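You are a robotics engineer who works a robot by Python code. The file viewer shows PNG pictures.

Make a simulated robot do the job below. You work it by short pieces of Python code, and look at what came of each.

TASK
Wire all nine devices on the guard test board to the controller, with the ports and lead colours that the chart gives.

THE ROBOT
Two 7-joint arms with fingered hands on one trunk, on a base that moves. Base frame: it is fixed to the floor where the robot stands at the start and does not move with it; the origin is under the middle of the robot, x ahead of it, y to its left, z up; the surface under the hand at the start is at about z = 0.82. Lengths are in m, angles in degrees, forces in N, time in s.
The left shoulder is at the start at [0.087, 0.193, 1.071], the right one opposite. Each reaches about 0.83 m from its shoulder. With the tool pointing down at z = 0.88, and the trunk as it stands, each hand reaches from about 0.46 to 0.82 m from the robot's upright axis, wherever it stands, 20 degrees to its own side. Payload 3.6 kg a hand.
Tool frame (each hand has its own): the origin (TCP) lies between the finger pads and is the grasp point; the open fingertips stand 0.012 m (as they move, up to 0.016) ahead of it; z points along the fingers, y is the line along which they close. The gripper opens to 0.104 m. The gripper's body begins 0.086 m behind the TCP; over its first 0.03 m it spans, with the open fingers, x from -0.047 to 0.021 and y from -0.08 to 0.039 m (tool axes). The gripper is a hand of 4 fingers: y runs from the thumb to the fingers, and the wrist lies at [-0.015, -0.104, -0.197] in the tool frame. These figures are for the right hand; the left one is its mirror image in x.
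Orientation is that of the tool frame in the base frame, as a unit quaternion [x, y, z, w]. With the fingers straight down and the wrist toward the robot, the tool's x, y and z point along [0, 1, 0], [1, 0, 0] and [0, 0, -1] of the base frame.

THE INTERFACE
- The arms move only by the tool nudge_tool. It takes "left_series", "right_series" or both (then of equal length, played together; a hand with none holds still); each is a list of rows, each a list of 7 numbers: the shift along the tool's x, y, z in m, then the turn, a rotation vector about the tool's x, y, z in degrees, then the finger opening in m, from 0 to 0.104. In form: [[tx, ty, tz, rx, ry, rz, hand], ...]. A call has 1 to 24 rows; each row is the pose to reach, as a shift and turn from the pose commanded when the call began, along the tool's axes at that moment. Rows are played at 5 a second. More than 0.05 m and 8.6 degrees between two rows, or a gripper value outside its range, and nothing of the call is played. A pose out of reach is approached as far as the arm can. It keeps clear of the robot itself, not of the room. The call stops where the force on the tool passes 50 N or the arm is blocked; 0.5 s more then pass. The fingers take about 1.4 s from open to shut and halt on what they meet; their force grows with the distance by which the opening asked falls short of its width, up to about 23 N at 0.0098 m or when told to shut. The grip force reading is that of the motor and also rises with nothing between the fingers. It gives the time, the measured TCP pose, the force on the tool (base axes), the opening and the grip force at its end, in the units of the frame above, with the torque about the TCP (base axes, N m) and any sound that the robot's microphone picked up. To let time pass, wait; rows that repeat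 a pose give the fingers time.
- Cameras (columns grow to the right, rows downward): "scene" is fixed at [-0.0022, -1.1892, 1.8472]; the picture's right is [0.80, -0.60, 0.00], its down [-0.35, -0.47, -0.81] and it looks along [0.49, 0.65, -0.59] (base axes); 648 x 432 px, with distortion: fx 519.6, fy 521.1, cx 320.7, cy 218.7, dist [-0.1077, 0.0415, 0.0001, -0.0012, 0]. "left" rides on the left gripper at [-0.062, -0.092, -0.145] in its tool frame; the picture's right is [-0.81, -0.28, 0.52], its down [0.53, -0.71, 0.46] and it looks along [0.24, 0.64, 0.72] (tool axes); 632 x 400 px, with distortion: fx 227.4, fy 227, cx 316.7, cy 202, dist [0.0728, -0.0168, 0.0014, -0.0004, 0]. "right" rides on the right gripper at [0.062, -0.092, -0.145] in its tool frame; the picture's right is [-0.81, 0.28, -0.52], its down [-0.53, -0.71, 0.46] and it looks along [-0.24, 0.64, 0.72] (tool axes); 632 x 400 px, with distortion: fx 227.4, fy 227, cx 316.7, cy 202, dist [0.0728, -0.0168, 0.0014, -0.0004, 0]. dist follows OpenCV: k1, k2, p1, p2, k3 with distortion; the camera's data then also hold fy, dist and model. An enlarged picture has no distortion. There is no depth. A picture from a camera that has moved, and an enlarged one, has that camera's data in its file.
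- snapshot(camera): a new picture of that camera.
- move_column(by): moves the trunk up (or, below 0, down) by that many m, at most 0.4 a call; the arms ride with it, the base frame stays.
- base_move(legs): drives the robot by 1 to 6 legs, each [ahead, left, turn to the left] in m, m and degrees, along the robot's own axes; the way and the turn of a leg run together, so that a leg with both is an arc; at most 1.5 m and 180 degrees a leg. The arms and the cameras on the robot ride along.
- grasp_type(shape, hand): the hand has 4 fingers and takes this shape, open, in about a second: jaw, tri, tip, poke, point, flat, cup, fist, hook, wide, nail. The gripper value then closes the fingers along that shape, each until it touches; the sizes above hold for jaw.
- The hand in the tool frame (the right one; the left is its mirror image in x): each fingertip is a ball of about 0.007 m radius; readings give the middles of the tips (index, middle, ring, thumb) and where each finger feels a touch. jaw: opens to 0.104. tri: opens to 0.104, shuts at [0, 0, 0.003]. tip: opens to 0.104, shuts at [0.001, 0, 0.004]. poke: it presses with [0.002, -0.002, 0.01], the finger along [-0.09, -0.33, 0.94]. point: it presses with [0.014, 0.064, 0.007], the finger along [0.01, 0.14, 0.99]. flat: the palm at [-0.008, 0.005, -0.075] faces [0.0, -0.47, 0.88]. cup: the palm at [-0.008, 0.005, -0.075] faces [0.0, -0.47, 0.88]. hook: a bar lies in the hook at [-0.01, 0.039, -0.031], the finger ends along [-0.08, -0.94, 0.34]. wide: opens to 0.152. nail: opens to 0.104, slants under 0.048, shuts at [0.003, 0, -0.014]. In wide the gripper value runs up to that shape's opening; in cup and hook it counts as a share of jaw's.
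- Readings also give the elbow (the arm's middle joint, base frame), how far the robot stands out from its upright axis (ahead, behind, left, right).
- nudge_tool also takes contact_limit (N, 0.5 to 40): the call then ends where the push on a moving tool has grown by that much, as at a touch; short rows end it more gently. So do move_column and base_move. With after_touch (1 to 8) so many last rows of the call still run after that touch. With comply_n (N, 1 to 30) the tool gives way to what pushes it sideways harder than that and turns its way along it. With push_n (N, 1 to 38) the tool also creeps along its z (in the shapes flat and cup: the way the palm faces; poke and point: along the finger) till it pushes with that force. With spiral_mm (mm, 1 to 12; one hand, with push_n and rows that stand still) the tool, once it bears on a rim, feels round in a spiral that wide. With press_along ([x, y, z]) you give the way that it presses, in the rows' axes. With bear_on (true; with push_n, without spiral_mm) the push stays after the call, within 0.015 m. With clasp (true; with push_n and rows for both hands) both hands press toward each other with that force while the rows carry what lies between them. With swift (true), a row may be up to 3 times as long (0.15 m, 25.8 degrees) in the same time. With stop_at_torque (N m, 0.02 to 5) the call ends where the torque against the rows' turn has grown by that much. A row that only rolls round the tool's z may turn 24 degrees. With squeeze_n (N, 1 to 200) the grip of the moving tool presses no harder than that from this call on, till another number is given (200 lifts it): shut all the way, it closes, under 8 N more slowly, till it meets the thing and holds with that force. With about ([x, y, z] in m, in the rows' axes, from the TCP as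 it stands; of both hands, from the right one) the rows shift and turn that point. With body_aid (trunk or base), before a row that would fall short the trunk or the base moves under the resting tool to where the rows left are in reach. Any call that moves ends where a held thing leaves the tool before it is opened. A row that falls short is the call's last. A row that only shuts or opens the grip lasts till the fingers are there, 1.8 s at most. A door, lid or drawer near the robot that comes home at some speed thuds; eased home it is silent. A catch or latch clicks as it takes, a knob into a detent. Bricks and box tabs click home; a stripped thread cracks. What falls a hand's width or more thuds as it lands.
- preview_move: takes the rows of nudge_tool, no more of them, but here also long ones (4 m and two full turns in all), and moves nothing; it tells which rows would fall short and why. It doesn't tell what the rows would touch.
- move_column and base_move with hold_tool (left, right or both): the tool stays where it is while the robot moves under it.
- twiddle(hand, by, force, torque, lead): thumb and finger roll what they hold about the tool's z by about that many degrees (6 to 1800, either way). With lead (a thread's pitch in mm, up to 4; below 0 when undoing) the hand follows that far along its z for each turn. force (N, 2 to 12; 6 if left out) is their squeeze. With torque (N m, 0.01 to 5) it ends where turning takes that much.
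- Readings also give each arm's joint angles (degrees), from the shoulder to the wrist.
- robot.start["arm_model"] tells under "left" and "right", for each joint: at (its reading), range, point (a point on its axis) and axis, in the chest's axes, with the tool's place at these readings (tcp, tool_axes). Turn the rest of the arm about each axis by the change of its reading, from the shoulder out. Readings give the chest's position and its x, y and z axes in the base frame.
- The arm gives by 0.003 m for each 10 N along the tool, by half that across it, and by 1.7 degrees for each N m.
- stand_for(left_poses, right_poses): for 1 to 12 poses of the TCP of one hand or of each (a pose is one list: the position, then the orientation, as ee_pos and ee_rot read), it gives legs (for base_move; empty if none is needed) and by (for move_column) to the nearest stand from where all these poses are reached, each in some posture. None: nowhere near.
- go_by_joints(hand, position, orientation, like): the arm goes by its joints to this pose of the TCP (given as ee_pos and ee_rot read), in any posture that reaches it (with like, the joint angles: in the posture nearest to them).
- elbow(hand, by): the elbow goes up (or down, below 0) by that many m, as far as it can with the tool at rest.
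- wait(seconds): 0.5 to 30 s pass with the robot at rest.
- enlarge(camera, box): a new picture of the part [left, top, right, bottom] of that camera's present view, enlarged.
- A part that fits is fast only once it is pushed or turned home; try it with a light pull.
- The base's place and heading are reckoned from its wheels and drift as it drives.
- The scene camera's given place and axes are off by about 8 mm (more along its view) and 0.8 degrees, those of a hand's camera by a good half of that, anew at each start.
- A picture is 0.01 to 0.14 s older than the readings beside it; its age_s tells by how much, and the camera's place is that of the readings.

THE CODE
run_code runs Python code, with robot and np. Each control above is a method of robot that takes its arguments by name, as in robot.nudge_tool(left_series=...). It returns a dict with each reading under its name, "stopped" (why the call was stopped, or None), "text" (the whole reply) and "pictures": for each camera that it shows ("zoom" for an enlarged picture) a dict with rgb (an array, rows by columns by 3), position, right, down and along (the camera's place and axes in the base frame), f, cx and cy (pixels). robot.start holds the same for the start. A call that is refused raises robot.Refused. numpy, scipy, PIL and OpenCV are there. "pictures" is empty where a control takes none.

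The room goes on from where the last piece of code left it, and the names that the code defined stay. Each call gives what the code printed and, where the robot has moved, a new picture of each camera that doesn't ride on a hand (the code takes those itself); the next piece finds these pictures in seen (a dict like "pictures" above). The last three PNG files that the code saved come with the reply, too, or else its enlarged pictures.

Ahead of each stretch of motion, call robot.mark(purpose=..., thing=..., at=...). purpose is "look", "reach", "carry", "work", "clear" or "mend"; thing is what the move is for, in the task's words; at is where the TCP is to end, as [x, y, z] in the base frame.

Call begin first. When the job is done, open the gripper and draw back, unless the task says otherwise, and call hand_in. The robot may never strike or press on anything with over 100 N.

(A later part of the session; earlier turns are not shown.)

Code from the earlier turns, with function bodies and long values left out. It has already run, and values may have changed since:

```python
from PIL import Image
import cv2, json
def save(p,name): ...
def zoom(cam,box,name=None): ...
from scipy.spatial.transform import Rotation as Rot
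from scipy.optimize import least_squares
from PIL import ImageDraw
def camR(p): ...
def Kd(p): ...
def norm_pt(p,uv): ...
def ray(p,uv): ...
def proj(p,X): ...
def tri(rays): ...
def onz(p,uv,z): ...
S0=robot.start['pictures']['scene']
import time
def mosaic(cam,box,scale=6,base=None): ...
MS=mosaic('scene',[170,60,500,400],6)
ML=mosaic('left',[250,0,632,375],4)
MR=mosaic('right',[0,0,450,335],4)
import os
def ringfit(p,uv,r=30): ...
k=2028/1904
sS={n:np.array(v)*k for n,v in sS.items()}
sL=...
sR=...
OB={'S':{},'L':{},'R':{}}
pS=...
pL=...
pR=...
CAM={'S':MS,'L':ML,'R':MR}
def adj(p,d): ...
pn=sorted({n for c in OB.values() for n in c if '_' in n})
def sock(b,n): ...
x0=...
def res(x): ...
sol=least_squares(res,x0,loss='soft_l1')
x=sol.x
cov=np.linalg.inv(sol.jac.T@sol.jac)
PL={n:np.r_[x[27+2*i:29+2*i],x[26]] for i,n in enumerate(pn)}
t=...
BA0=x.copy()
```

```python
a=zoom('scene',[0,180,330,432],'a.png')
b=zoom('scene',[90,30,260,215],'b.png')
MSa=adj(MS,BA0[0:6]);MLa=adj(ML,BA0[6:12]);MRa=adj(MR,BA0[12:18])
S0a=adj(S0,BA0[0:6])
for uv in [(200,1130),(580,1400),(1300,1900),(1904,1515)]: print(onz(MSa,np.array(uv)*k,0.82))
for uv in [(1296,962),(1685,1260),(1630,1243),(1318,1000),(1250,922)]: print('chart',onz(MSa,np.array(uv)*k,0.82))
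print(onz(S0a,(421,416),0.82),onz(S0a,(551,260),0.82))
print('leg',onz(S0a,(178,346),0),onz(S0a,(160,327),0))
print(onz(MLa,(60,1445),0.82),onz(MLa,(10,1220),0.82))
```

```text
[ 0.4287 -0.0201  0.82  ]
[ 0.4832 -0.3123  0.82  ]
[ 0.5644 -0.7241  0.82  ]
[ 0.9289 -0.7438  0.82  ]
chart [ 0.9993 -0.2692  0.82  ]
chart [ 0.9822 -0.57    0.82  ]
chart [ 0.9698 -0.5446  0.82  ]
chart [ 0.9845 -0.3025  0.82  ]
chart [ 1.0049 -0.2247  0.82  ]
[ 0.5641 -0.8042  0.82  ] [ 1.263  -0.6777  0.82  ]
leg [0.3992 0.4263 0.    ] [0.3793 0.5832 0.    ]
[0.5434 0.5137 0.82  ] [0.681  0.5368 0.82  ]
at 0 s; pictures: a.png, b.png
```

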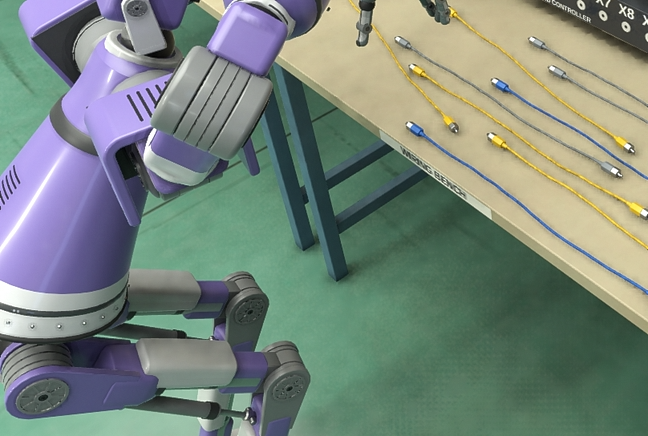

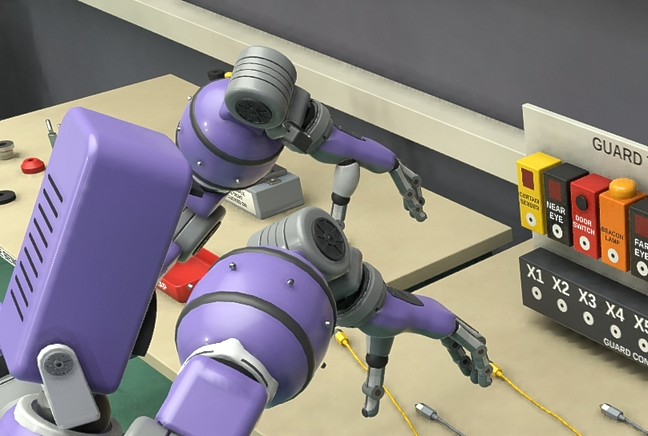

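```python
AM=robot.start['arm_model']
ST=dict(robot.start)
def T_(R,p):
    T=np.eye(4);T[:3,:3]=R;T[:3,3]=p;return T
def orth(M):
    u,s,vt=np.linalg.svd(M);return u@vt
def fk(h,q,full=False):
    m=AM[h];T=np.eye(4);pts=[];axs=[]
    for i in range(7):
        a=np.array(m['axis'][i]);a=a/np.linalg.norm(a);p=np.array(m['point'][i])
        pts.append(T[:3,:3]@p+T[:3,3]);axs.append(T[:3,:3]@a)
        R=Rot.from_rotvec(a*np.radians(q[i]-m['at'][i])).as_matrix()
        T=T@T_(R,p-R@p)
    E=T@T_(orth(np.array(m['tool_axes']).T),m['tcp'])
    return (E,np.array(pts),np.array(axs)) if full else E
def chestT(s): return T_(orth(np.array(s['chest axes']).T),s['chest position'])
def pose(s,h): return T_(Rot.from_quat(s[h+'_ee_rot']).as_matrix(),s[h+'_ee_pos'])
for h in ('left','right'): print((chestT(ST)@fk(h,ST[h+'_joint angles']))[:3,3],ST[h+'_ee_pos'])
def ik(h,Tc,q0,it=60,center=0.0):
    rg=np.array(AM[h]['range']);q=np.array(q0,float)
    for _ in range(it):
        E,P,A=fk(h,q,True)
        e=np.r_[Tc[:3,3]-E[:3,3],0.2*Rot.from_matrix(Tc[:3,:3]@E[:3,:3].T).as_rotvec()]
        J=np.vstack([np.cross(A,E[:3,3]-P).T,0.2*A.T])
        if np.linalg.norm(e)<2e-4 and center==0: break
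        Ji=J.T@np.linalg.inv(J@J.T+1e-4*np.eye(6))
        dq=Ji@e
        if center:
            z=(q-rg.mean(1))/(rg[:,1]-rg[:,0])*2
            dq+=(np.eye(7)-Ji@J)@(-center*z**5)
        dq=np.degrees(dq);dq*=min(1,15/np.abs(dq).max())
        q=np.clip(q+dq,rg[:,0]+1,rg[:,1]-1)
    return q,np.linalg.norm(e)
B=BA0[18:26].copy()
NRM=np.array([np.cos(B[2]),np.sin(B[2]),0]);LAT=np.array([-np.sin(B[2]),np.cos(B[2]),0]);UP=np.array([0,0,1.])
def uw(u,w,z): return np.array([B[0],B[1],z])+u*LAT-w*NRM
def touw(X): d=np.array(X)-[B[0],B[1],0];return np.array([d@LAT,-d@NRM,d[2]])
def toolR(h,p,a,case='A',roll=0):
    p=np.array(p,float);p/=np.linalg.norm(p);d=-UP+p*p[2];d/=np.linalg.norm(d)
    d=Rot.from_rotvec(p*np.radians(roll)).apply(d)
    a=np.radians(a);z=np.cos(a)*d+np.sin(a)*p;x=np.cos(a)*p-np.sin(a)*d
    if (h=='left')!=(case=='B'): x=-x
    return np.array([x,np.cross(z,x),z]).T
def p7(R,p): return [float(v) for v in np.r_[p,Rot.from_matrix(R).as_quat()]]
def plugc(n,back=0.030):
    t,c=PL[n+'_t'],PL[n+'_c'];d=(t-c)/np.linalg.norm(t-c);return t-back*d,d
for a in (35,):
    picks=[p7(toolR('right',plugc(n)[1],a),plugc(n)[0]+[0,0,0.003]) for n in ('g3a','g2a','y4a','b2a','g1a','y3a','y2a','b1a','y1a')]
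    ports=[p7(toolR('right',NRM,a),sock(B,n)-0.02*NRM) for n in ('X1','X5','X9')]
    print(robot.stand_for(right_poses=ports)['text'])
    print(robot.stand_for(right_poses=picks[:8])['text'])
    print(robot.stand_for(right_poses=picks[:8]+ports)['text'])
    print(robot.stand_for(right_poses=picks+ports)['text'])
```

```text
[0.5366 0.135  1.1695] [0.5365, 0.1347, 1.1703]
[ 0.419  -0.2017  1.1456] [0.4184, -0.2017, 1.1471]
legs: [[0.3, 0.15, 0.0], [0.0, 0.0, 15.0]]
by: 0.0
legs: [[0.225, 0.15, 0.0]]
by: 0.1
legs: [[0.15, 0.225, 0.0], [0.0, 0.0, 15.0]]
by: 0.0
legs: [[0.15, 0.225, 0.0], [0.0, 0.0, 15.0]]
by: 0.0
at 0 s; pictures: scene
```

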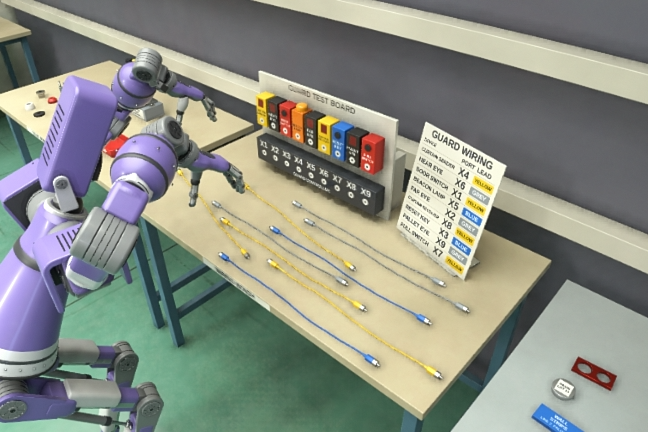

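```python
from scipy.spatial.transform import Slerp
C0=chestT(ST)
def baseT(x,y,hd): return T_(Rot.from_euler('z',hd,degrees=True).as_matrix(),[x,y,0])
B00=baseT(*ST['robot x, y, heading'])
def interp(Ta,Tb,n):
    s=Slerp([0,1],Rot.from_matrix([Ta[:3,:3],Tb[:3,:3]]))
    return [T_(s(t).as_matrix(),Ta[:3,3]*(1-t)+Tb[:3,3]*t) for t in np.linspace(0,1,n+1)[1:]]
def simpath(h,Ch,q,Ts,names,verbose=True):
    Ci=np.linalg.inv(Ch);T=Ch@fk(h,q);out=[]
    rg=np.array(AM[h]['range'])
    for Tn,nm in zip(Ts,names):
        em=0
        for Ti in interp(T,Tn,8):
            q,e=ik(h,Ci@Ti,q,it=6,center=0.05);q,e=ik(h,Ci@Ti,q,it=20);em=max(em,e)
        T=Tn;E,P,A=fk(h,q,True);Pw=P@Ch[:3,:3].T+Ch[:3,3]
        mar=np.minimum(q-rg[:,0],rg[:,1]-q).min()
        if verbose: print(f'{nm:5s} e={em*1000:5.1f} m={mar:4.0f}',np.round(q).astype(int),'elb',np.round(touw(Pw[3]),2),'wr',np.round(touw(Pw[5]),2))
        out.append((em,mar))
    return out
order1=[('g3a','X6'),('g2a','X9'),('y4a','X4'),('b2a','X3'),('g1a','X2'),('y3a','X7'),('y2a','X8'),('y1a','X1'),('b1a','X5')]
print(touw([0,0,0]),touw([0.15,0.225,0]))
for (u,w,hd) in [(0.25,0.70,10.2)]:
    P=uw(u,w,0);Ch=baseT(P[0],P[1],hd)@np.linalg.inv(B00)@C0
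    Ts=[];names=[]
    for n,s in order1:
        c,d=plugc(n);Ts+=[T_(toolR('right',d,35),c),T_(toolR('right',NRM,35),sock(B,s)-0.02*NRM)];names+=[n,s]
    print(u,w,hd,P);simpath('right',Ch,ST['right_joint angles'],Ts,names)
```

```text
[0.1005 0.8922 0.    ] [0.2954 0.7048 0.    ]
0.25 0.7 10.2 [0.1627 0.1811 0.    ]
g3a   e=  0.2 m=   1 [ -44  114   57   88  -52   23 -171] elb [-0.21  0.46  1.09] wr [-0.15  0.2   0.98]
X6    e=115.0 m=   1 [ -21  146   27   91   72  -64 -171] elb [-0.1   0.38  1.2 ] wr [-0.01  0.16  1.04]
g2a   e=108.3 m=   1 [ -65  102   90   80  -49   41 -171] elb [-0.24  0.52  1.06] wr [-0.25  0.23  1.01]
X9    e=  0.1 m=  23 [ -38  124   57   77 -127   64  -43] elb [-0.19  0.42  1.12] wr [-0.14  0.15  1.05]
y4a   e=  0.0 m=  10 [ -41  137   54  115 -149   35  -50] elb [-0.14  0.37  1.12] wr [0.09 0.25 0.98]
X4    e= 60.3 m=   1 [ -51  146   79   87 -131  100  -21] elb [-0.09  0.34  1.09] wr [0.12 0.14 1.05]
b2a   e=  0.1 m=   5 [ -25   81   46  113  -72   35 -167] elb [-0.25  0.62  1.04] wr [-0.2   0.34  0.98]
X3    e=142.3 m=   1 [ -55  146   85   85 -133  107  -18] elb [-0.09  0.34  1.07] wr [0.12 0.13 1.05]
g1a   e= 72.0 m=   1 [ -42  119   51  143 -161   44  -52] elb [-0.2   0.44  1.09] wr [0.06 0.38 0.98]
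X2    e=225.4 m=   1 [ -57  146   88   84 -134  114  -15] elb [-0.09  0.34  1.06] wr [0.11 0.13 1.05]
y3a   e=129.3 m=   1 [ -33   85   44  143 -136   33  -98] elb [-0.25  0.61  1.05] wr [-0.05  0.41  0.98]
X7    e=  9.2 m=  11 [ -31  136   48   88 -122   73  -25] elb [-0.14  0.39  1.15] wr [-0.02  0.15  1.05]
y2a   e= 42.8 m=   1 [   5   43   57  107  -86   86 -171] elb [-0.17  0.7   0.88] wr [-0.31  0.46  0.98]
X8    e=  0.1 m=   1 [  91   47  -41   84 -163   92  -65] elb [-0.16  0.41  0.97] wr [-0.08  0.15  1.05]
y1a   e=  0.1 m=   8 [ 108    1  -93  108 -156   89  -44] elb [0.09 0.31 0.98] wr [0.37 0.38 0.98]
X1    e=  0.0 m=  12 [ 129   -3 -103   60 -124  103  -17] elb [0.11 0.3  1.09] wr [0.34 0.15 1.05]
b1a   e=111.9 m=   4 [  46  131  -78  140 -124  -28 -122] elb [-0.2   0.64  1.25] wr [-0.18  0.54  0.98]
X5    e= 27.5 m=  19 [ 128   37  -99   89 -134   96  -26] elb [-0.1   0.34  1.08] wr [0.1  0.15 1.05]
at 0 s; pictures: none, as the robot has not moved
```

```python
def ikbest(h,Tc,n=24,seed=0):
    rng=np.random.default_rng(seed);rg=np.array(AM[h]['range']);sols=[]
    for i in range(n):
        q=rng.uniform(rg[:,0]*0.8,rg[:,1]*0.8)
        q,e=ik(h,Tc,q,it=40)
        if e>5e-3: continue
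        q,e=ik(h,Tc,q,it=25,center=0.15);q,e=ik(h,Tc,q,it=10)
        if e<1e-3 and not any(np.abs(q-s).max()<25 for s in sols): sols.append(q)
    return sorted(sols,key=lambda q:-np.minimum(q-rg[:,0],rg[:,1]-q).min())
def stand(u,w,hd,dz=0):
    P=uw(u,w,0);Ch=baseT(P[0],P[1],hd)@np.linalg.inv(B00)@C0;Ch[2,3]+=dz;return Ch
Ch=stand(0.25,0.70,10.2)
for nm,T in [('g3a',T_(toolR('right',plugc('g3a')[1],35),plugc('g3a')[0])),('X6',T_(toolR('right',NRM,35),sock(B,'X6')-0.02*NRM)),('b1a',T_(toolR('right',plugc('b1a')[1],35),plugc('b1a')[0]))]:
    for q in ikbest('right',np.linalg.inv(Ch)@T):
        E,P,A=fk('right',q,True);Pw=P@Ch[:3,:3].T+Ch[:3,3];print(nm,np.round(q),np.round(touw(Pw[3]),2))
```

```text
g3a [ 71.  56. -28.  88.  83. -56.  23.] [-0.19  0.48  0.94]
g3a [114.  68. -93.  88. 110. -32.  19.] [-0.22  0.47  1.04]
g3a [ 64.  34.   3.  88.  62. -80.  15.] [-0.12  0.46  0.86]
g3a [-23. 129.  19.  88.  18.  17. 134.] [-0.18  0.43  1.16]
g3a [  67.   52.  -19.   88. -102.   62. -158.] [-0.18  0.48  0.92]
g3a [130. -12. 115.  88. -52. -89. -71.] [0.1  0.3  1.09]
g3a [-20. 136.   9.  88.  46.  22. 113.] [-0.15  0.41  1.18]
X6 [ 125.   45.  -94.   89. -138.   93.  -33.] [-0.14  0.37  1.07]
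X6 [ 79.   1.   2.  89. -37. -96.  83.] [0.05 0.37 0.87]
X6 [116.  44. -82.  89.  35. -97. 142.] [-0.14  0.37  1.04]
X6 [  80.   -9.   13.   89.  133.   89. -105.] [0.1  0.37 0.88]
X6 [-44. 137.  69.  89.  50. -87. 153.] [-0.13  0.37  1.11]
X6 [ -32.  143.   50.   89. -120.   77.  -20.] [-0.11  0.36  1.16]
b1a [-29.  34.  62. 139. 100. -62.   4.] [-0.14  0.82  0.95]
b1a [ 54. 130. -81. 139.  48.  24.  66.] [-0.2   0.67  1.24]
b1a [  50.  131.  -79.  139. -128.  -26. -118.] [-0.2   0.66  1.25]
b1a [ 150.   22.  118.  139.  -90.  -96. -143.] [-0.08  0.35  1.18]
b1a [ 79. 129. -93. 140.  -0.  16. 112.] [-0.2   0.73  1.19]
at 0 s; pictures: none, as the robot has not moved
```

```python
def rowrel(T0,T,g):
    D=np.linalg.inv(T0)@T
    return [float(v) for v in np.r_[D[:3,3],np.degrees(Rot.from_matrix(D[:3,:3]).as_rotvec()),g]]
def virt(T,u,w,hd):
    P=uw(u,w,0);return B00@np.linalg.inv(baseT(P[0],P[1],hd))@T
T0=pose(ST,'right')
for st in [(0.25,0.70,10.2),(0.3,0.68,30),(0.35,0.68,25)]:
  for n,s in [('g3a','X6'),('g1a','X2'),('y1a','X1'),('b1a','X5')]:
    c,d=plugc(n);Ts=[T_(toolR('right',d,35),c),T_(toolR('right',NRM,35),sock(B,s)-0.02*NRM)]
    r=robot.preview_move(right_series=[rowrel(T0,virt(T,*st),0.05) for T in Ts]);print(st,n,r['text'])
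print(r.keys())
```

```text
(0.25, 0.7, 10.2) g3a every row is in reach
right fingertips at the last pose, as now bent (base frame): [[0.685, -0.373, 0.896], [0.672, -0.374, 0.886], [0.656, -0.374, 0.879], [0.68, -0.256, 0.894]]
(0.25, 0.7, 10.2) g1a right hand would fall short: row 1, 2 (row 1: joint 4 at its end (1 is at the shoulder); short by 0.148 m and 15.0 degrees; another posture of the arm reaches the last pose; with body_aid the robot looks for a place from which the rows are in reach)
right fingertips at the last pose, as now bent (base frame): [[0.687, -0.133, 0.896], [0.673, -0.133, 0.886], [0.657, -0.133, 0.879], [0.682, -0.015, 0.894]]
(0.25, 0.7, 10.2) y1a right hand would fall short: row 1, 2 (row 1: joint 2 at its end (1 is at the shoulder); short by 0.254 m and 19.0 degrees; another posture of the arm reaches the last pose; with body_aid the robot looks for a place from which the rows are in reach)
right fingertips at the last pose, as now bent (base frame): [[0.687, -0.072, 0.896], [0.674, -0.073, 0.886], [0.657, -0.073, 0.879], [0.682, 0.045, 0.894]]
(0.25, 0.7, 10.2) b1a right hand would fall short: row 1, 2 (row 1: joint 4 at its end (1 is at the shoulder); short by 0.22 m and 21.0 degrees; another posture of the arm reaches the last pose; with body_aid the robot looks for a place from which the rows are in reach)
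right fingertips at the last pose, as now bent (base frame): [[0.686, -0.313, 0.896], [0.672, -0.314, 0.886], [0.656, -0.314, 0.879], [0.681, -0.196, 0.894]]
(0.3, 0.68, 30) g3a every row is in reach
right fingertips at the last pose, as now bent (base frame): [[0.483, -0.623, 0.896], [0.47, -0.619, 0.886], [0.455, -0.614, 0.879], [0.518, -0.511, 0.894]]
(0.3, 0.68, 30) g1a right hand would fall short: row 1, 2 (row 1: joint 4 at its end (1 is at the shoulder); short by 0.204 m and 25.0 degrees; another posture of the arm reaches the last pose; with body_aid the robot looks for a place from which the rows are in reach)
right fingertips at the last pose, as now bent (base frame): [[0.566, -0.397, 0.896], [0.553, -0.394, 0.886], [0.538, -0.388, 0.879], [0.601, -0.285, 0.894]]
(0.3, 0.68, 30) y1a right hand would fall short: row 1, 2 (row 1: joint 1, 2 at its end (1 is at the shoulder); short by 0.023 m and 3.0 degrees; another posture of the arm reaches the last pose; with body_aid the robot looks for a place from which the rows are in reach)
right fingertips at the last pose, as now bent (base frame): [[0.586, -0.341, 0.896], [0.573, -0.337, 0.886], [0.558, -0.331, 0.879], [0.621, -0.229, 0.894]]
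(0.3, 0.68, 30) b1a right hand would fall short: row 1, 2 (row 1: joint 4 at its end (1 is at the shoulder); short by 0.351 m and 28.0 degrees; another posture of the arm reaches the last pose; with body_aid the robot looks for a place from which the rows are in reach)
right fingertips at the last pose, as now bent (base frame): [[0.504, -0.567, 0.896], [0.491, -0.563, 0.886], [0.475, -0.557, 0.879], [0.539, -0.455, 0.894]]
(0.35, 0.68, 25) g3a right hand would fall short: row 1 (row 1: joint 7 at its end (1 is at the shoulder); short by 0.03 m and 2.0 degrees; another posture of the arm reaches the last pose; with body_aid the robot looks for a place from which the rows are in reach)
right fingertips at the last pose, as now bent (base frame): [[0.522, -0.627, 0.896], [0.509, -0.624, 0.886], [0.494, -0.62, 0.879], [0.548, -0.513, 0.894]]
(0.35, 0.68, 25) g1a right hand would fall short: row 1, 2 (row 1: joint 4 at its end (1 is at the shoulder); short by 0.191 m and 22.0 degrees; another posture of the arm reaches the last pose; with body_aid the robot looks for a place from which the rows are in reach)
right fingertips at the last pose, as now bent (base frame): [[0.585, -0.395, 0.896], [0.572, -0.392, 0.886], [0.556, -0.388, 0.879], [0.61, -0.28, 0.894]]
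(0.35, 0.68, 25) y1a right hand would fall short: row 1 (row 1: joint 4 at its end (1 is at the shoulder); short by 0.164 m and 21.0 degrees; another posture of the arm reaches the last pose; with body_aid the robot looks for a place from which the rows are in reach)
right fingertips at the last pose, as now bent (base frame): [[0.601, -0.337, 0.896], [0.587, -0.334, 0.886], [0.572, -0.33, 0.879], [0.626, -0.222, 0.894]]
(0.35, 0.68, 25) b1a right hand would fall short: row 1, 2 (row 1: joint 4, 6 at its end (1 is at the shoulder); short by 0.324 m and 25.0 degrees; another posture of the arm reaches the last pose; with body_aid the robot looks for a place from which the rows are in reach)
right fingertips at the last pose, as now bent (base frame): [[0.538, -0.569, 0.896], [0.525, -0.566, 0.886], [0.509, -0.562, 0.879], [0.563, -0.454, 0.894]]
dict_keys(['stopped', 'text', 'right hand would fall short', 'right fingertips at the last pose, as now bent (base frame)', 'pictures'])
at 0 s; pictures: scene
```

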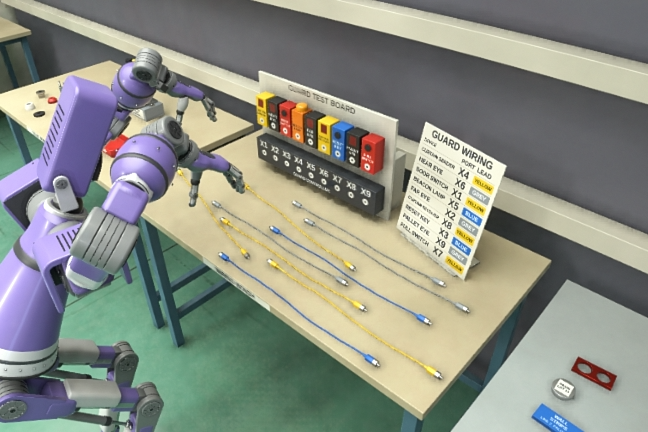

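```python
def track(h,Ci,Ts,q,center=0.15):
    rg=np.array(AM[h]['range']);out=[]
    for T in Ts:
        q,e=ik(h,Ci@T,q,it=25,center=center);q,e=ik(h,Ci@T,q,it=15)
        out.append((q,e,np.minimum(q-rg[:,0],rg[:,1]-q).min()))
    return out
qp=np.array([114,68,-93,88,110,-32,19.]);qi=np.array([125,44,-95,89,40,-90,142.])
def evalstand(h,Ch,picks,ins,verbose=False):
    Ci=np.linalg.inv(Ch);r=[]
    for nm,T,q0 in [(n,T,qp) for n,T in picks]+[(n,T,qi) for n,T in ins]:
        q,e,m=track(h,Ci,[T],q0)[0]
        E,P,A=fk(h,q,True);Pw=P@Ch[:3,:3].T+Ch[:3,3]
        r.append(m if e<1e-3 else -e*1000)
        if verbose: print(f'{nm:4s} e={e*1000:5.1f} m={m:4.0f}',np.round(q).astype(int),'elb',np.round(touw(Pw[3]),2),'wr',np.round(touw(Pw[5]),2))
    return np.array(r)
picks=[(n,T_(toolR('right',plugc(n)[1],35),plugc(n)[0])) for n,s in order1]
ins=[(s,T_(toolR('right',NRM,35),sock(B,s)-0.02*NRM)) for s in ('X1','X3','X5','X7','X9')]
print([n for n,_ in picks+ins])
for dz in (0,0.1,0.2):
  for u,w,hd in [(0.25,0.70,10),(0.35,0.70,10),(0.35,0.66,10),(0.3,0.72,30),(0.4,0.68,-10)]:
    print(dz,u,w,hd,np.round(evalstand('right',stand(u,w,hd,dz),picks,ins)))
evalstand('right',stand(0.3,0.70,10,0.15),picks,ins,True)
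```

```text
['g3a', 'g2a', 'y4a', 'b2a', 'g1a', 'y3a', 'y2a', 'y1a', 'b1a', 'X1', 'X3', 'X5', 'X7', 'X9']
0 0.25 0.7 10 [ 56.  41.  29.  31.   1. -30.  30.  22.   4.   4.   5.  11.  23.  39.]
0 0.35 0.7 10 [45. 36. 30. 25.  5. 10. 21. 19. 14.  4. 10. 21. 36. 53.]
0 0.35 0.66 10 [ 42.  27.  21.  26. -28.   5.  25.  13.   7.  -2.   5.  17.  33.  50.]
0 0.3 0.72 30 [ 27.  16.  20.  22. -36.   3.   8.  14. -46.  -3.   5.  18.  34.  52.]
0 0.4 0.68 -10 [ 39. -16.  44.  43.  17.  23.  29.  24.  26.  13.  19.  30.  45. -12.]
0.1 0.25 0.7 10 [56. 38. 38. 30. 12.  9. 17. 24. 14. 11. 10. 17. 30. 41.]
0.1 0.35 0.7 10 [43. 35. 39.  6. 16. 20.  1. 28. 18.  9. 16. 28. 39. 49.]
0.1 0.35 0.66 10 [39. 30. 30. -4.  9. 15. 11. 23. 14.  2. 10. 24. 34. 48.]
0.1 0.3 0.72 30 [ -14. -105.   30.   16.    9.   14.   10.   24.  -10.    3.   12.   19.   25.   39.]
0.1 0.4 0.68 -10 [ -2. -34.  53.  43.  27.  32.  32.  32.  10.  15.  26.  38.  47. -29.]
0.2 0.25 0.7 10 [  51.   42.   53.   36.   28.   26. -163.   23.   31.   10.   21.   25.   29.   36.]
0.2 0.35 0.7 10 [ 31. -22.  54.  27.  32.  36.   7.  40. -61.  21.  25.  28.  34.  27.]
0.2 0.35 0.66 10 [ 42.   9.  45.  21.  26.  31. -35.  38. -15.  13.  20.  25.  30.  42.]
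0.2 0.3 0.72 30 [ 33.  24.  45. -31.  20.  30.   5.  39.  -5.  13.  15.  15.  17.  29.]
0.2 0.4 0.68 -10 [-40. -63.  54.  41.  42.  47.  -5.  32.  14.   8.  26.  36.  20. -66.]
g3a  e=  0.0 m=  47 [ 77  55 -58  62 117 -36 -14] elb [-0.13  0.47  1.09] wr [-0.15  0.2   0.98]
g2a  e=  0.0 m=  39 [ 71  58 -45  48 125 -52 -33] elb [-0.14  0.49  1.08] wr [-0.25  0.24  0.98]
y4a  e=  0.0 m=  44 [ 81  49 -77 100  26 -33  93] elb [-0.11  0.44  1.07] wr [0.09 0.25 0.98]
b2a  e=  0.2 m=  15 [ 49  81 -51  88 149 -24 -39] elb [-0.2   0.58  1.15] wr [-0.2   0.34  0.98]
g1a  e=  0.0 m=  20 [ 65  66 -75 124   9 -30 101] elb [-0.16  0.53  1.09] wr [0.06 0.38 0.98]
y3a  e=  0.1 m=  21 [ 45  83 -60 123  -5 -12 114] elb [-0.2   0.59  1.16] wr [-0.04  0.42  0.98]
y2a  e= 53.3 m=   1 [ 144  102 -146   79  163  -42  -63] elb [-0.2   0.65  1.18] wr [-0.31  0.44  1.01]
y1a  e=  0.0 m=  33 [ 69  10 -80 101  -7 -75 115] elb [0.08 0.43 0.97] wr [0.37 0.38 0.98]
b1a  e=  0.1 m=   2 [ 137  125 -145  113  130  -28  -41] elb [-0.16  0.77  1.16] wr [-0.18  0.54  0.98]
X1   e=  0.1 m=  14 [  96    2  -73   59   10 -101  152] elb [0.13 0.33 1.08] wr [0.34 0.15 1.05]
X3   e=  0.1 m=  17 [ 92  21 -70  75  11 -98 148] elb [0.02 0.35 1.07] wr [0.22 0.15 1.05]
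X5   e=  0.1 m=  27 [ 92  37 -70  80  16 -88 144] elb [-0.06  0.38  1.09] wr [0.1  0.15 1.05]
X7   e=  0.1 m=  33 [ 93  49 -72  74  22 -73 139] elb [-0.11  0.41  1.11] wr [-0.02  0.15  1.05]
X9   e=  0.0 m=  43 [ 97  53 -76  57  30 -54 129] elb [-0.12  0.42  1.13] wr [-0.14  0.15  1.05]
at 0 s; pictures: none, as the robot has not moved
```

```python
LOG=[]
def upd(r,show=True):
    global ST
    ST={**ST,**{k:v for k,v in r.items() if k!='pictures'}}
    LOG.append({k:v for k,v in r.items() if k!='pictures'})
    if show: print(r['text'])
    return r
robot.mark(purpose='reach',thing='grey lead, first plug',at=[0.81,0.02,0.83])
r=upd(robot.move_column(by=0.15))
r=upd(robot.grasp_type(shape='tip',hand='right'))
a=zoom('scene',[90,0,290,200],'a.png')
R1=robot.snapshot(camera='right')['pictures']['right']; save(R1,'b.png')
```

```text
clock: 2.4
left_ee_pos: [0.5377, 0.1351, 1.3197]
left_ee_rot: [0.708, 0.707, -0.001, 0.0]
left_contact_force: [-0.2, 0.6, 0.5]
left_wrist_torque: [0.0, 0.01, -0.01]
left_finger_gap: 0.1036
left_grasp_force: 0.0
left_shape: jaw
left_fingertips: [[-0.0061, 0.0583, 0.0026], [0.0115, 0.0598, 0.0046], [0.0281, 0.0598, 0.0009], [0.0003, -0.0593, 0.0013]]
left_joint angles: [126.0, 27.6, -49.3, 85.7, 64.2, -115.1, 44.5]
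left_elbow: [0.3339, 0.3191, 1.3014]
right_ee_pos: [0.4186, -0.2006, 1.2953]
right_ee_rot: [0.707, 0.708, 0.001, -0.004]
right_contact_force: [-0.3, 0.2, -0.4]
right_wrist_torque: [0.02, -0.01, -0.02]
right_finger_gap: 0.1035
right_grasp_force: 0.1
right_shape: jaw
right_fingertips: [[0.0059, 0.0574, 0.0031], [-0.0108, 0.0587, 0.0038], [-0.0282, 0.0601, -0.0004], [-0.0009, -0.0593, 0.0023]]
right_joint angles: [18.9, 134.5, 38.6, 114.3, -63.7, 67.5, -131.5]
right_elbow: [0.0966, -0.4017, 1.4515]
trunk travel left (down, up): [-0.45, 0.086]
robot x, y, heading: [0.0001, -0.0015, -0.3]
stands out: [0.613, 0.26, 0.396, 0.481]
chest position: [0.039, 0.0002, 1.2283]
chest axes: [[0.9192, 0.0, -0.3938], [0.0, 1.0, 0.0001], [0.3938, -0.0001, 0.9192]]
clock: 3.3
left_ee_pos: [0.5375, 0.1356, 1.32]
left_ee_rot: [0.708, 0.707, -0.001, 0.001]
left_contact_force: [0.9, 0.0, 0.2]
left_wrist_torque: [-0.02, -0.01, 0.01]
left_finger_gap: 0.1036
left_grasp_force: 0.1
left_shape: jaw
left_fingertips: [[-0.0061, 0.0583, 0.0026], [0.0115, 0.0598, 0.0046], [0.0281, 0.0598, 0.0009], [0.0003, -0.0593, 0.0013]]
left_joint angles: [126.0, 27.7, -49.2, 85.8, 64.2, -115.0, 44.5]
left_elbow: [0.3339, 0.3191, 1.3014]
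right_ee_pos: [0.4194, -0.2004, 1.2948]
right_ee_rot: [0.707, 0.708, 0.002, -0.003]
right_contact_force: [0.5, -0.7, 0.2]
right_wrist_torque: [0.01, 0.01, -0.04]
right_finger_gap: 0.0977
right_grasp_force: 0.1
right_shape: tip
right_fingertips: [[-0.0003, 0.0587, 0.0013], [-0.0087, -0.0028, -0.0432], [-0.0248, -0.0087, -0.0504], [-0.0009, -0.0593, 0.0023]]
right_joint angles: [19.1, 134.5, 38.6, 114.3, -63.7, 67.5, -131.5]
right_elbow: [0.0914, -0.4026, 1.4499]
trunk travel left (down, up): [-0.45, 0.086]
robot x, y, heading: [-0.0, -0.0015, -0.3]
stands out: [0.613, 0.26, 0.397, 0.481]
chest position: [0.0388, 0.0003, 1.2283]
chest axes: [[0.9193, 0.0, -0.3936], [0.0, 1.0, 0.0], [0.3936, 0.0, 0.9193]]
at 4 s; pictures: scene, a.png, b.png
```

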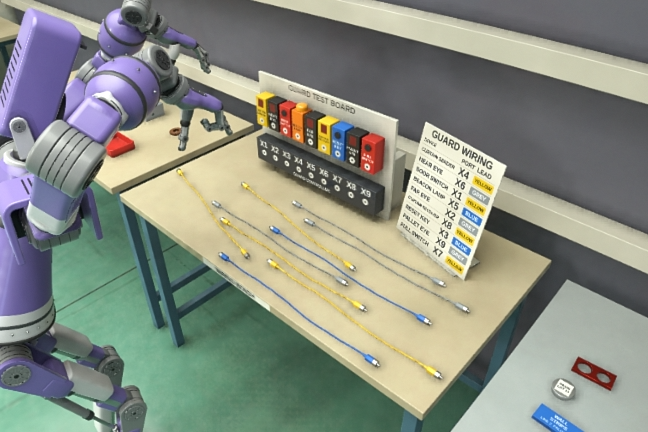

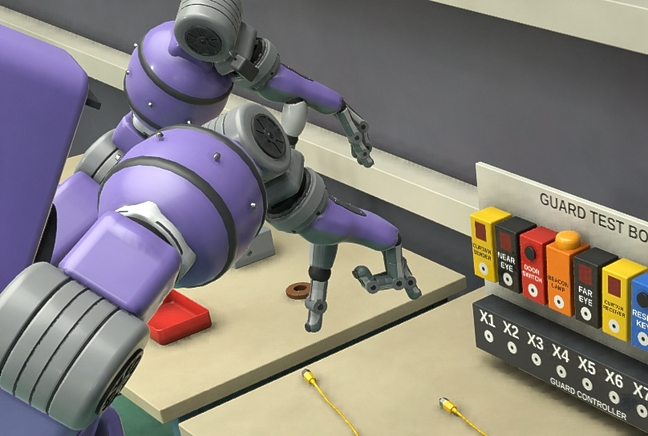

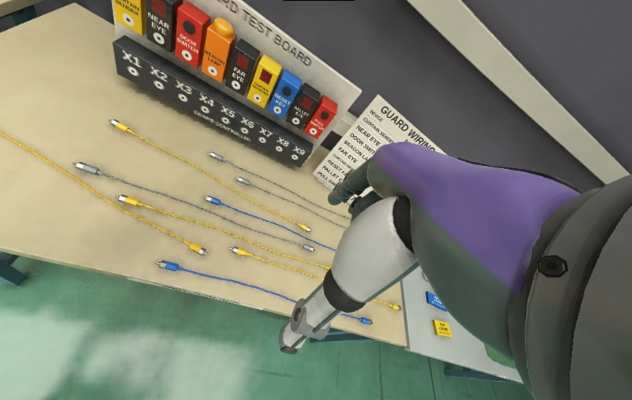

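```python
a=zoom('scene',[160,85,250,145],'a.png')
b=zoom('right',[270,290,350,370],'b.png')
aa=adj(a,BA0[:6]);Tr=pose(ST,'right')
tips=np.array(ST['right_fingertips'])@Tr[:3,:3].T+Tr[:3,3]
im=Image.fromarray(a['rgb']);dr=ImageDraw.Draw(im)
for uv in proj(aa,tips): dr.ellipse([uv[0]-3,uv[1]-3,uv[0]+3,uv[1]+3],fill='red')
for x in (-0.013,-0.03):
  for y in (0.02,0.03,0.04):
    for z in (-0.02,):
        uv=proj(aa,Tr[:3,:3]@[x,y,z]+Tr[:3,3])[0];dr.ellipse([uv[0]-2,uv[1]-2,uv[0]+2,uv[1]+2],fill='cyan' if x>-0.02 else 'yellow')
im=im.resize((1296,872),Image.LANCZOS);im.save('a.png')
c=zoom('scene',[420,355,456,385],'c.png')
print(c['f'])
```

```text
7232.3
at 9 s; pictures: b.png, a.png, c.png
```

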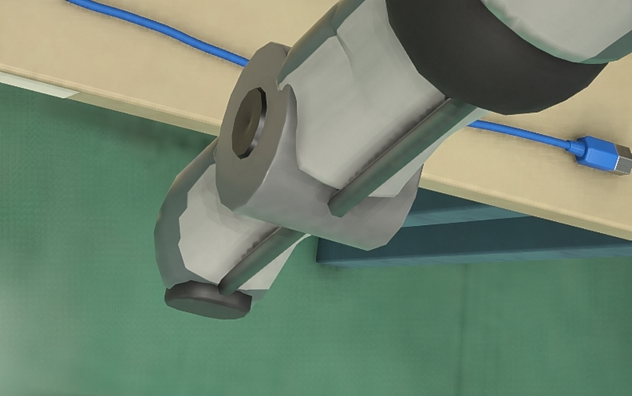

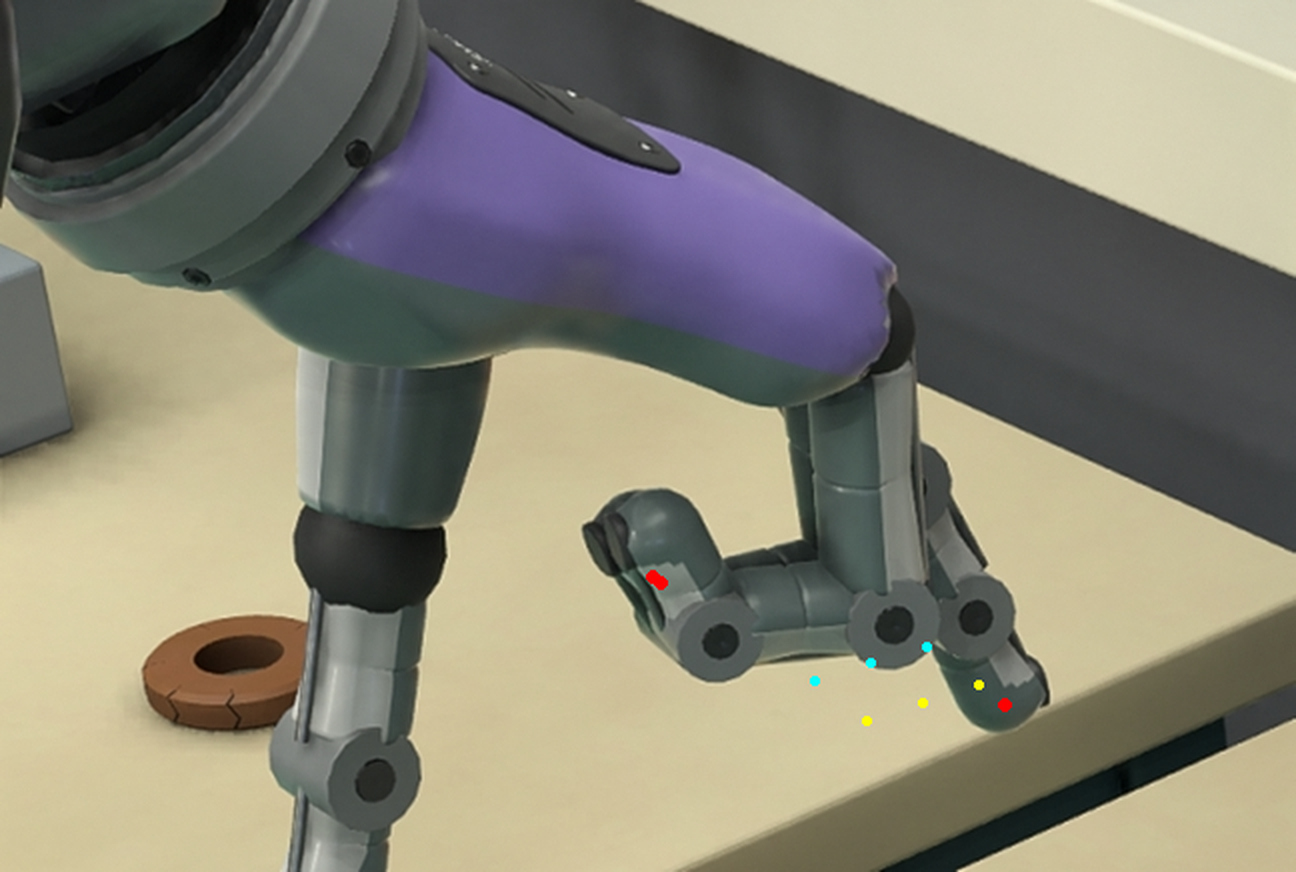

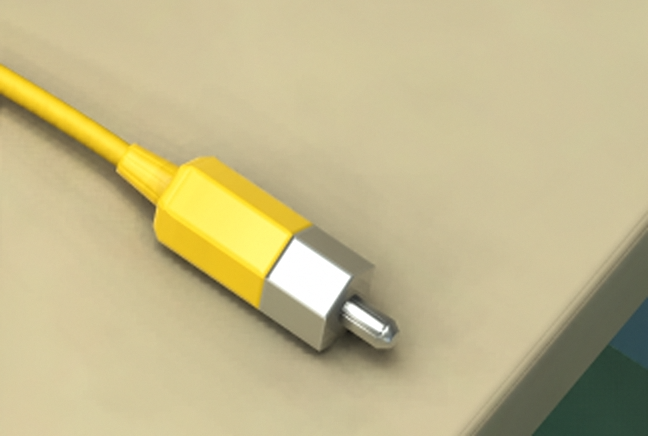

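```python
ca=adj(c,BA0[:6])
def plugR(yaw,pitch,roll):
    return Rot.from_euler('ZYX',[yaw,-pitch,roll]).as_matrix()   # x = pin direction
def hv(i,s,R): # vertex i at station s (0 = front face, negative = back)
    t=np.radians(60*i);return np.array([s,R*np.cos(t),R*np.sin(t)])
obs=[((374,263),1,0),((352,276),2,0),((327,317),3,0),((321,349),4,0),((315,226),1,1),((295,236),2,1),((269,277),3,1),((260,306),4,1),((186,166),2,2),((160,208),3,2)]
def rs(x):
    R=plugR(x[2],0,x[3]);o=np.array([x[0],x[1],BA0[26]])
    r=[proj(ca,o+R@hv(i,[0,-x[5],-x[6]][s],x[4]))[0]-uv for uv,i,s in obs]
    r.append(proj(ca,o+R@[x[7],0,0])[0]-(393,335))
    return np.concatenate(r)
t=PL['y2b_t']
s=least_squares(rs,[t[0],t[1]+0.01,np.radians(-81),0,0.009,0.012,0.033,0.01]);print(s.x,np.degrees(s.x[2:4]),np.abs(s.fun).max(),s.x[4]*np.sqrt(3))
print(np.linalg.norm(s.x[:2]-t[:2]))
d=np.linalg.norm(ca['position']-t);print('pin dia',27*d/c['f'],'cord',22*d/c['f'])
h=zoom('left',[430,110,480,150],'a.png')
print(tri([ray(adj(ML,BA0[6:12]),OB['L']['X5']),ray(MSa,OB['S']['X5'])]), ringfit(MS,OB['S']['X5'])[1]*np.linalg.norm(sock(B,'X5')-MSa['position'])/MS['f'])
uv=proj(S0,sock(B,'D9'))[0];h=zoom('scene',[int(uv[0])-18,int(uv[1])-15,int(uv[0])+18,int(uv[1])+15],'b.png');print(h['f'])
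```

```text
[ 0.671  -0.7592 -1.3927 -0.5109  0.0082  0.0115  0.0327  0.0088] [-79.7938 -29.2749] 2.1537963752300584 0.0142291126617496
0.009020294895704307
pin dia 0.004825865856598398 cord 0.003932186994265361
(array([0.8959, 0.059 , 0.8965]), [np.float64(2.131165212573248e-05), np.float64(2.1311652125460386e-05)]) [0.0137 0.0225]
7521.6
at 11 s; pictures: a.png, b.png
```

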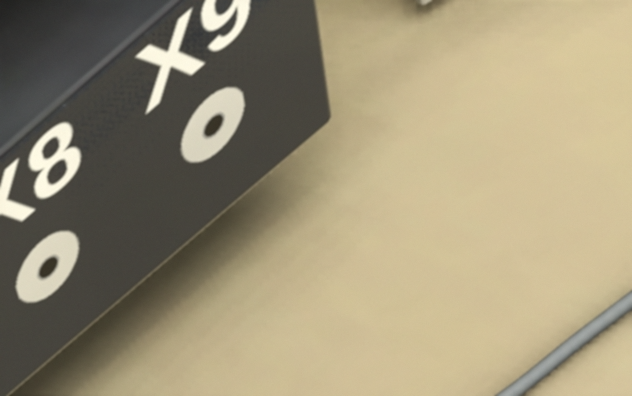

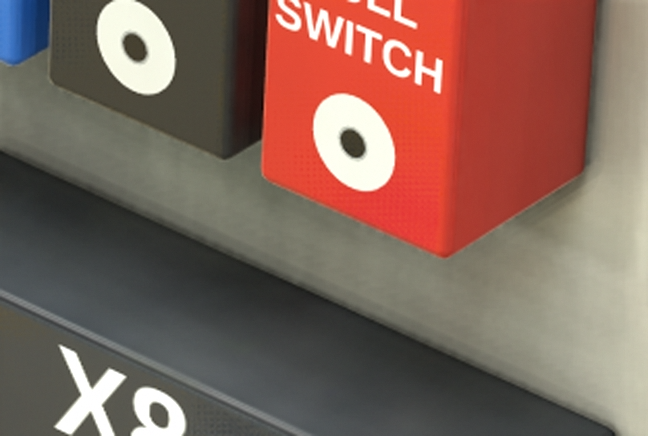

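```python
C0=chestT(ST);B00=baseT(*ST['robot x, y, heading'])
TILT=38
def plugc(n,back=0.028):
    t,c=PL[n+'_t'],PL[n+'_c'];d=(t-c)/np.linalg.norm(t-c);return t-back*d,d
picks=[(n,T_(toolR('right',plugc(n)[1],TILT),plugc(n)[0])) for n,s in order1]
ins=[(s,T_(toolR('right',NRM,TILT),sock(B,s)-0.02*NRM)) for s in ('X1','X2','X3','X5','X7','X9')]
print([n for n,_ in picks+ins])
for u,w,hd in [(0.25,0.66,10),(0.3,0.66,10),(0.35,0.66,10),(0.3,0.69,10),(0.3,0.66,0),(0.35,0.64,0),(0.35,0.64,-10),(0.3,0.66,-10),(0.25,0.68,-10)]:
    print(u,w,hd,np.round(evalstand('right',stand(u,w,hd),picks,ins)))
evalstand('right',stand(0.3,0.66,0),picks,ins,True)
```

```text
['g3a', 'g2a', 'y4a', 'b2a', 'g1a', 'y3a', 'y2a', 'y1a', 'b1a', 'X1', 'X2', 'X3', 'X5', 'X7', 'X9']
0.25 0.66 10 [ 48.  35.  43.  17.  19.  17. -46.  25. -31.  14.  12.  13.  21.  26.  32.]
0.3 0.66 10 [ 43.  35.  43.   7.  20.  22. -69.  34.   2.  12.  13.  15.  24.  28.  37.]
0.35 0.66 10 [  41.   -2.   44.    7.   23.   28. -155.   34.    5.   12.   15.   19.   26.   31.   44.]
0.3 0.69 10 [  45.   31.   50.   19.   25.   26. -131.   33.  -15.   18.   19.   21.   26.   31.   41.]
0.3 0.66 0 [ 50.  33.  51.  34.  25.  25.  -4.  26. -13.  12.  19.  21.  29.  34.  44.]
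0.35 0.64 0 [ 45.  -6.  47.  27.  25.  29.   4.  35. -13.  15.  17.  20.  30.  35.  45.]
0.35 0.64 -10 [ 22. -25.  55.  40.  30.  33.  27.  28. -13.   9.  19.  26.  34.  40.  17.]
0.3 0.66 -10 [ 32. -11.  48.  45.  31.  31.  26.  18.   7. -85.   7.  17.  32.  38.  26.]
0.25 0.68 -10 [  34.   19.   39.   51.   34.   30.   30.    7.   29. -280. -168.    3.   22.   34.   26.]
g3a  e=  0.0 m=  50 [ 73  41 -59  52 114 -42 -17] elb [-0.11  0.47  1.07] wr [-0.15  0.2   0.97]
g2a  e=  0.0 m=  33 [ 72  42 -50  35 120 -59 -36] elb [-0.12  0.47  1.07] wr [-0.26  0.24  0.97]
y4a  e=  0.0 m=  51 [ 74  38 -82  93  31 -29  87] elb [-0.1   0.46  1.06] wr [0.09 0.26 0.97]
b2a  e=  0.1 m=  34 [ 54  68 -58  83 130 -33 -25] elb [-0.19  0.6   1.11] wr [-0.2   0.34  0.97]
g1a  e=  0.0 m=  25 [ 62  56 -81 119  19 -28  90] elb [-0.16  0.55  1.07] wr [0.05 0.38 0.97]
y3a  e=  0.0 m=  25 [ 56  74 -77 119  37 -11  71] elb [-0.2   0.62  1.13] wr [-0.05  0.42  0.97]
y2a  e=  3.6 m=   1 [ 33  82 -49  75 163 -45 -59] elb [-0.2   0.66  1.16] wr [-0.31  0.46  0.97]
y1a  e=  0.0 m=  26 [ 58   3 -84  97  -8 -68 114] elb [0.08 0.45 0.97] wr [0.36 0.38 0.97]
b1a  e= 13.0 m=   1 [ 120  102 -146  111  163  -21  -66] elb [-0.19  0.73  1.19] wr [-0.19  0.53  0.98]
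X1   e=  0.1 m=  12 [ 85 -11 -77  50   7 -95 153] elb [0.14 0.36 1.08] wr [0.34 0.15 1.04]
X2   e=  0.1 m=  19 [ 83  -1 -75  61   6 -96 150] elb [0.09 0.36 1.07] wr [0.28 0.15 1.04]
X3   e=  0.1 m=  21 [ 82   9 -73  68   6 -94 147] elb [0.04 0.37 1.07] wr [0.22 0.15 1.04]
X5   e=  0.1 m=  29 [ 82  24 -71  74  10 -85 143] elb [-0.04  0.4   1.07] wr [0.1  0.15 1.04]
X7   e=  0.1 m=  34 [ 84  35 -73  69  17 -71 138] elb [-0.09  0.43  1.1 ] wr [-0.02  0.15  1.04]
X9   e=  0.0 m=  44 [ 89  39 -77  51  26 -52 128] elb [-0.11  0.43  1.12] wr [-0.14  0.15  1.04]
at 11 s; pictures: none, as the robot has not moved
```

```python
a=zoom('scene',[0,290,215,432],'a.png')
for u,w,hd in [(0.2,0.67,10),(0.22,0.68,0),(0.24,0.68,5),(0.22,0.67,5)]:
    print(u,w,hd,uw(u,w,0),np.round(evalstand('right',stand(u,w,hd),picks,ins)))
print(robot.stand_for(right_poses=[p7(T[:3,:3],T[:3,3]) for n,T in picks[:6]+ins])['text'])
print(robot.stand_for(right_poses=[p7(T[:3,:3],T[:3,3]) for n,T in picks[7:8]+ins[:1]])['text'])
```

```text
0.2 0.67 10 [0.2011 0.1372 0.    ] [ 57.  39.  47.  41.  21.  16. -37.  16.  17.   3.  16.  14.  18.  26.  30.]
0.22 0.68 0 [0.1877 0.1552 0.    ] [  57.   47.   48.   50.   28.   23.    2.   10.   22. -216.    2.   16.   27.   31.   38.]
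0.24 0.68 5 [0.1842 0.1748 0.    ] [ 53.  43.  52.  38.  25.  21. -87.  18. -61.  -6.  16.  20.  25.  30.  37.]
0.22 0.67 5 [0.1976 0.1569 0.    ] [ 55.  43.  50.  43.  24.  19. -88.  15.  20. -43.  14.  18.  22.  29.  35.]
legs: [[0.3, 0.15, 0.0], [0.0, 0.0, 15.0]]
by: 0.0
legs: [[0.15, 0.225, 0.0], [0.0, 0.0, 30.0]]
by: -0.1
at 16 s; pictures: scene, a.png
```

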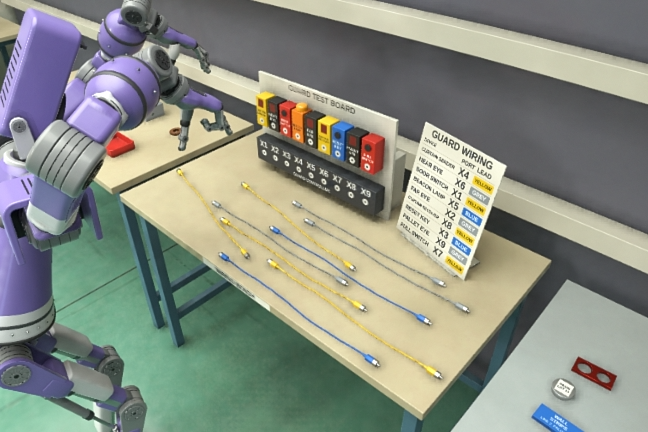

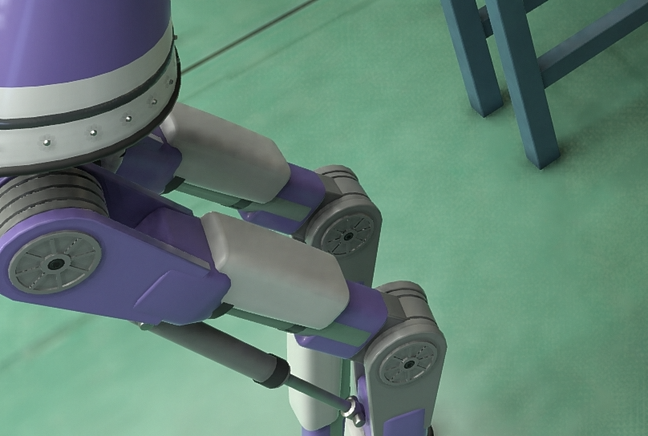

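```python
aa=adj(a,BA0[:6])
s=least_squares(lambda x:np.r_[proj(aa,[x[0],x[2]-0.035,x[1]])[0]-(349,236),proj(aa,[x[0],-x[2]-0.035,x[1]])[0]-(409,364)],[0.15,0.4,0.1]);print(s.x,s.fun)
print(onz(aa,(541,169),0),onz(aa,(560,155),0),onz(aa,(526,158),0))
Ch=stand(0.21,0.67,8);Pst=uw(0.21,0.67,0);print(Pst)
c,d=plugc('g3a');Th=T_(toolR('right',d,TILT),c+[0,0,0.25]-0.10*NRM)
Tv=B00@np.linalg.inv(baseT(Pst[0],Pst[1],8))@Th
print(Tv[:3,3])
sols=ikbest('right',np.linalg.inv(C0)@Tv)
q0=np.array(ST['right_joint angles'])
for q in sols:
    path=np.array([(C0@fk('right',q0+(q-q0)*t))[:3,3] for t in np.linspace(0,1,21)])
    E,P,A=fk('right',q,True);Pw=P@C0[:3,:3].T+C0[:3,3]
    print(np.round(q),Pw[3],path.min(0),path.max(0))
q=track('right',np.linalg.inv(C0),[Tv],np.array([90,55,-70,80,100,-36,0.]))[0];print(q)
```

```text
[0.0791 0.4539 0.1003] [-2.3302  1.1953  2.1506 -1.1032]
[0.397  0.4182 0.    ] [ 0.4334  0.4261 -0.    ] [0.3873 0.4535 0.    ]
[0.1994 0.1471 0.    ]
[ 0.4862 -0.2177  1.0782]
[ 48.  48.   2. 117.  74. -82.  41.] [ 0.1704 -0.4242  1.0426] [ 0.4191 -0.4514  1.0781] [ 0.5632 -0.1372  1.5178]
[116.  81. -93. 117.  96. -39.  45.] [ 0.1328 -0.4965  1.2233] [ 0.4125 -0.4036  1.0782] [ 0.5513 -0.181   1.4366]
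[-11. 107.  27. 117. 109. -26.  39.] [ 0.1364 -0.4874  1.2901] [ 0.4052 -0.2316  1.0782] [ 0.5745 -0.0675  1.3735]
[  48.   56.   -4.  117. -102.   74. -137.] [ 0.1579 -0.449   1.0715] [ 0.4191 -0.3323  1.0781] [ 0.4861 -0.2006  1.2951]
[ -0. 134.  -3. 117.  40.  13. 122.] [ 0.1696 -0.4169  1.4079] [ 0.4184 -0.2177  1.0781] [ 0.4894 -0.1278  1.2951]
[  -1.  138.   -6.  117. -127.  -17.  -69.] [ 0.1764 -0.4027  1.4198] [ 0.4191 -0.2277  1.0781] [ 0.5508 -0.2006  1.2951]
[146. -19. 126. 117. -70. -90. -82.] [ 0.3198 -0.1121  1.3716] [-0.2483 -0.6485  0.9261] [ 0.4862 -0.1618  1.6822]
(array([ 93.1622,  80.7283, -67.2507, 116.882 ,  93.9751, -43.3095,  45.3791]), np.float64(6.480713729948915e-06), np.float64(27.117984093551044))
at 16 s; pictures: none, as the robot has not moved
```

```python
def brief(h):
    T=pose(ST,h)
    print(f"t={ST['clock']} stop={ST.get('stopped')} uwz={touw(T[:3,3])} F={ST[h+'_contact_force']} gap={ST[h+'_finger_gap']} gf={ST[h+'_grasp_force']} q={np.round(ST[h+'_joint angles']).astype(int).tolist()} elb={np.round(touw(ST[h+'_elbow']),2)}")
robot.mark(purpose='reach',thing='grey lead, first plug',at=[float(v) for v in c])
pp=p7(Tv[:3,:3],Tv[:3,3])
r=upd(robot.go_by_joints(hand='right',position=pp[:3],orientation=pp[3:],like=[93,75,-70,115,94,-43,45]),False);brief('right')
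hd0=ST['robot x, y, heading'][2]
# one arc leg; ahead/left are along the robot's own axes while it turns
print(ST['robot x, y, heading'])
dxy=Pst[:2]-np.array(ST['robot x, y, heading'][:2]);dth=8-hd0
am=np.radians(hd0+dth/2);v=np.array([[np.cos(am),np.sin(am)],[-np.sin(am),np.cos(am)]])@dxy
r=upd(robot.base_move(legs=[[float(v[0]),float(v[1]),float(dth)]]))
R2=robot.snapshot(camera='right')['pictures']['right']; save(R2,'b.png')
L2=robot.snapshot(camera='left')['pictures']['left']; save(L2,'c.png')
```

```text
t=20.1 stop=None uwz=[-0.2012  0.4522  1.0786] F=[-0.4, 0.7, 0.1] gap=0.0977 gf=0.0 q=[93, 81, -66, 117, 94, -44, 46] elb=[-0.41  0.85  1.21]
[-0.0, -0.0015, -0.3]
clock: 22.6
left_ee_pos: [0.7102, 0.3593, 1.3202]
left_ee_rot: [0.657, 0.754, -0.001, 0.001]
left_contact_force: [1.0, 0.2, -0.4]
left_wrist_torque: [0.0, 0.0, 0.02]
left_finger_gap: 0.1036
left_grasp_force: 0.0
left_shape: jaw
left_fingertips: [[-0.0061, 0.0583, 0.0026], [0.0115, 0.0598, 0.0046], [0.0281, 0.0598, 0.0009], [0.0003, -0.0593, 0.0013]]
left_joint angles: [126.6, 27.5, -49.1, 85.5, 64.2, -115.3, 44.4]
left_elbow: [0.4822, 0.5125, 1.3032]
right_ee_pos: [0.7094, 0.0036, 1.0787]
right_ee_rot: [0.616, 0.717, 0.212, -0.248]
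right_contact_force: [0.0, -0.3, 0.7]
right_wrist_torque: [-0.04, 0.05, -0.01]
right_finger_gap: 0.0977
right_grasp_force: 0.0
right_shape: tip
right_fingertips: [[-0.0003, 0.0587, 0.0013], [-0.0087, -0.0043, -0.0467], [-0.0246, -0.0075, -0.055], [0.0006, -0.0599, 0.0018]]
right_joint angles: [92.9, 80.8, -66.3, 117.2, 93.7, -43.7, 46.0]
right_elbow: [0.3962, -0.3229, 1.2018]
trunk travel left (down, up): [-0.448, 0.088]
robot x, y, heading: [0.199, 0.1503, 7.9]
stands out: [0.613, 0.26, 0.397, 0.564]
chest position: [0.2357, 0.1568, 1.2264]
chest axes: [[0.9086, 0.1257, -0.3983], [-0.1372, 0.9905, -0.0005], [0.3944, 0.0551, 0.9173]]
at 24 s; pictures: scene, b.png, c.png
```

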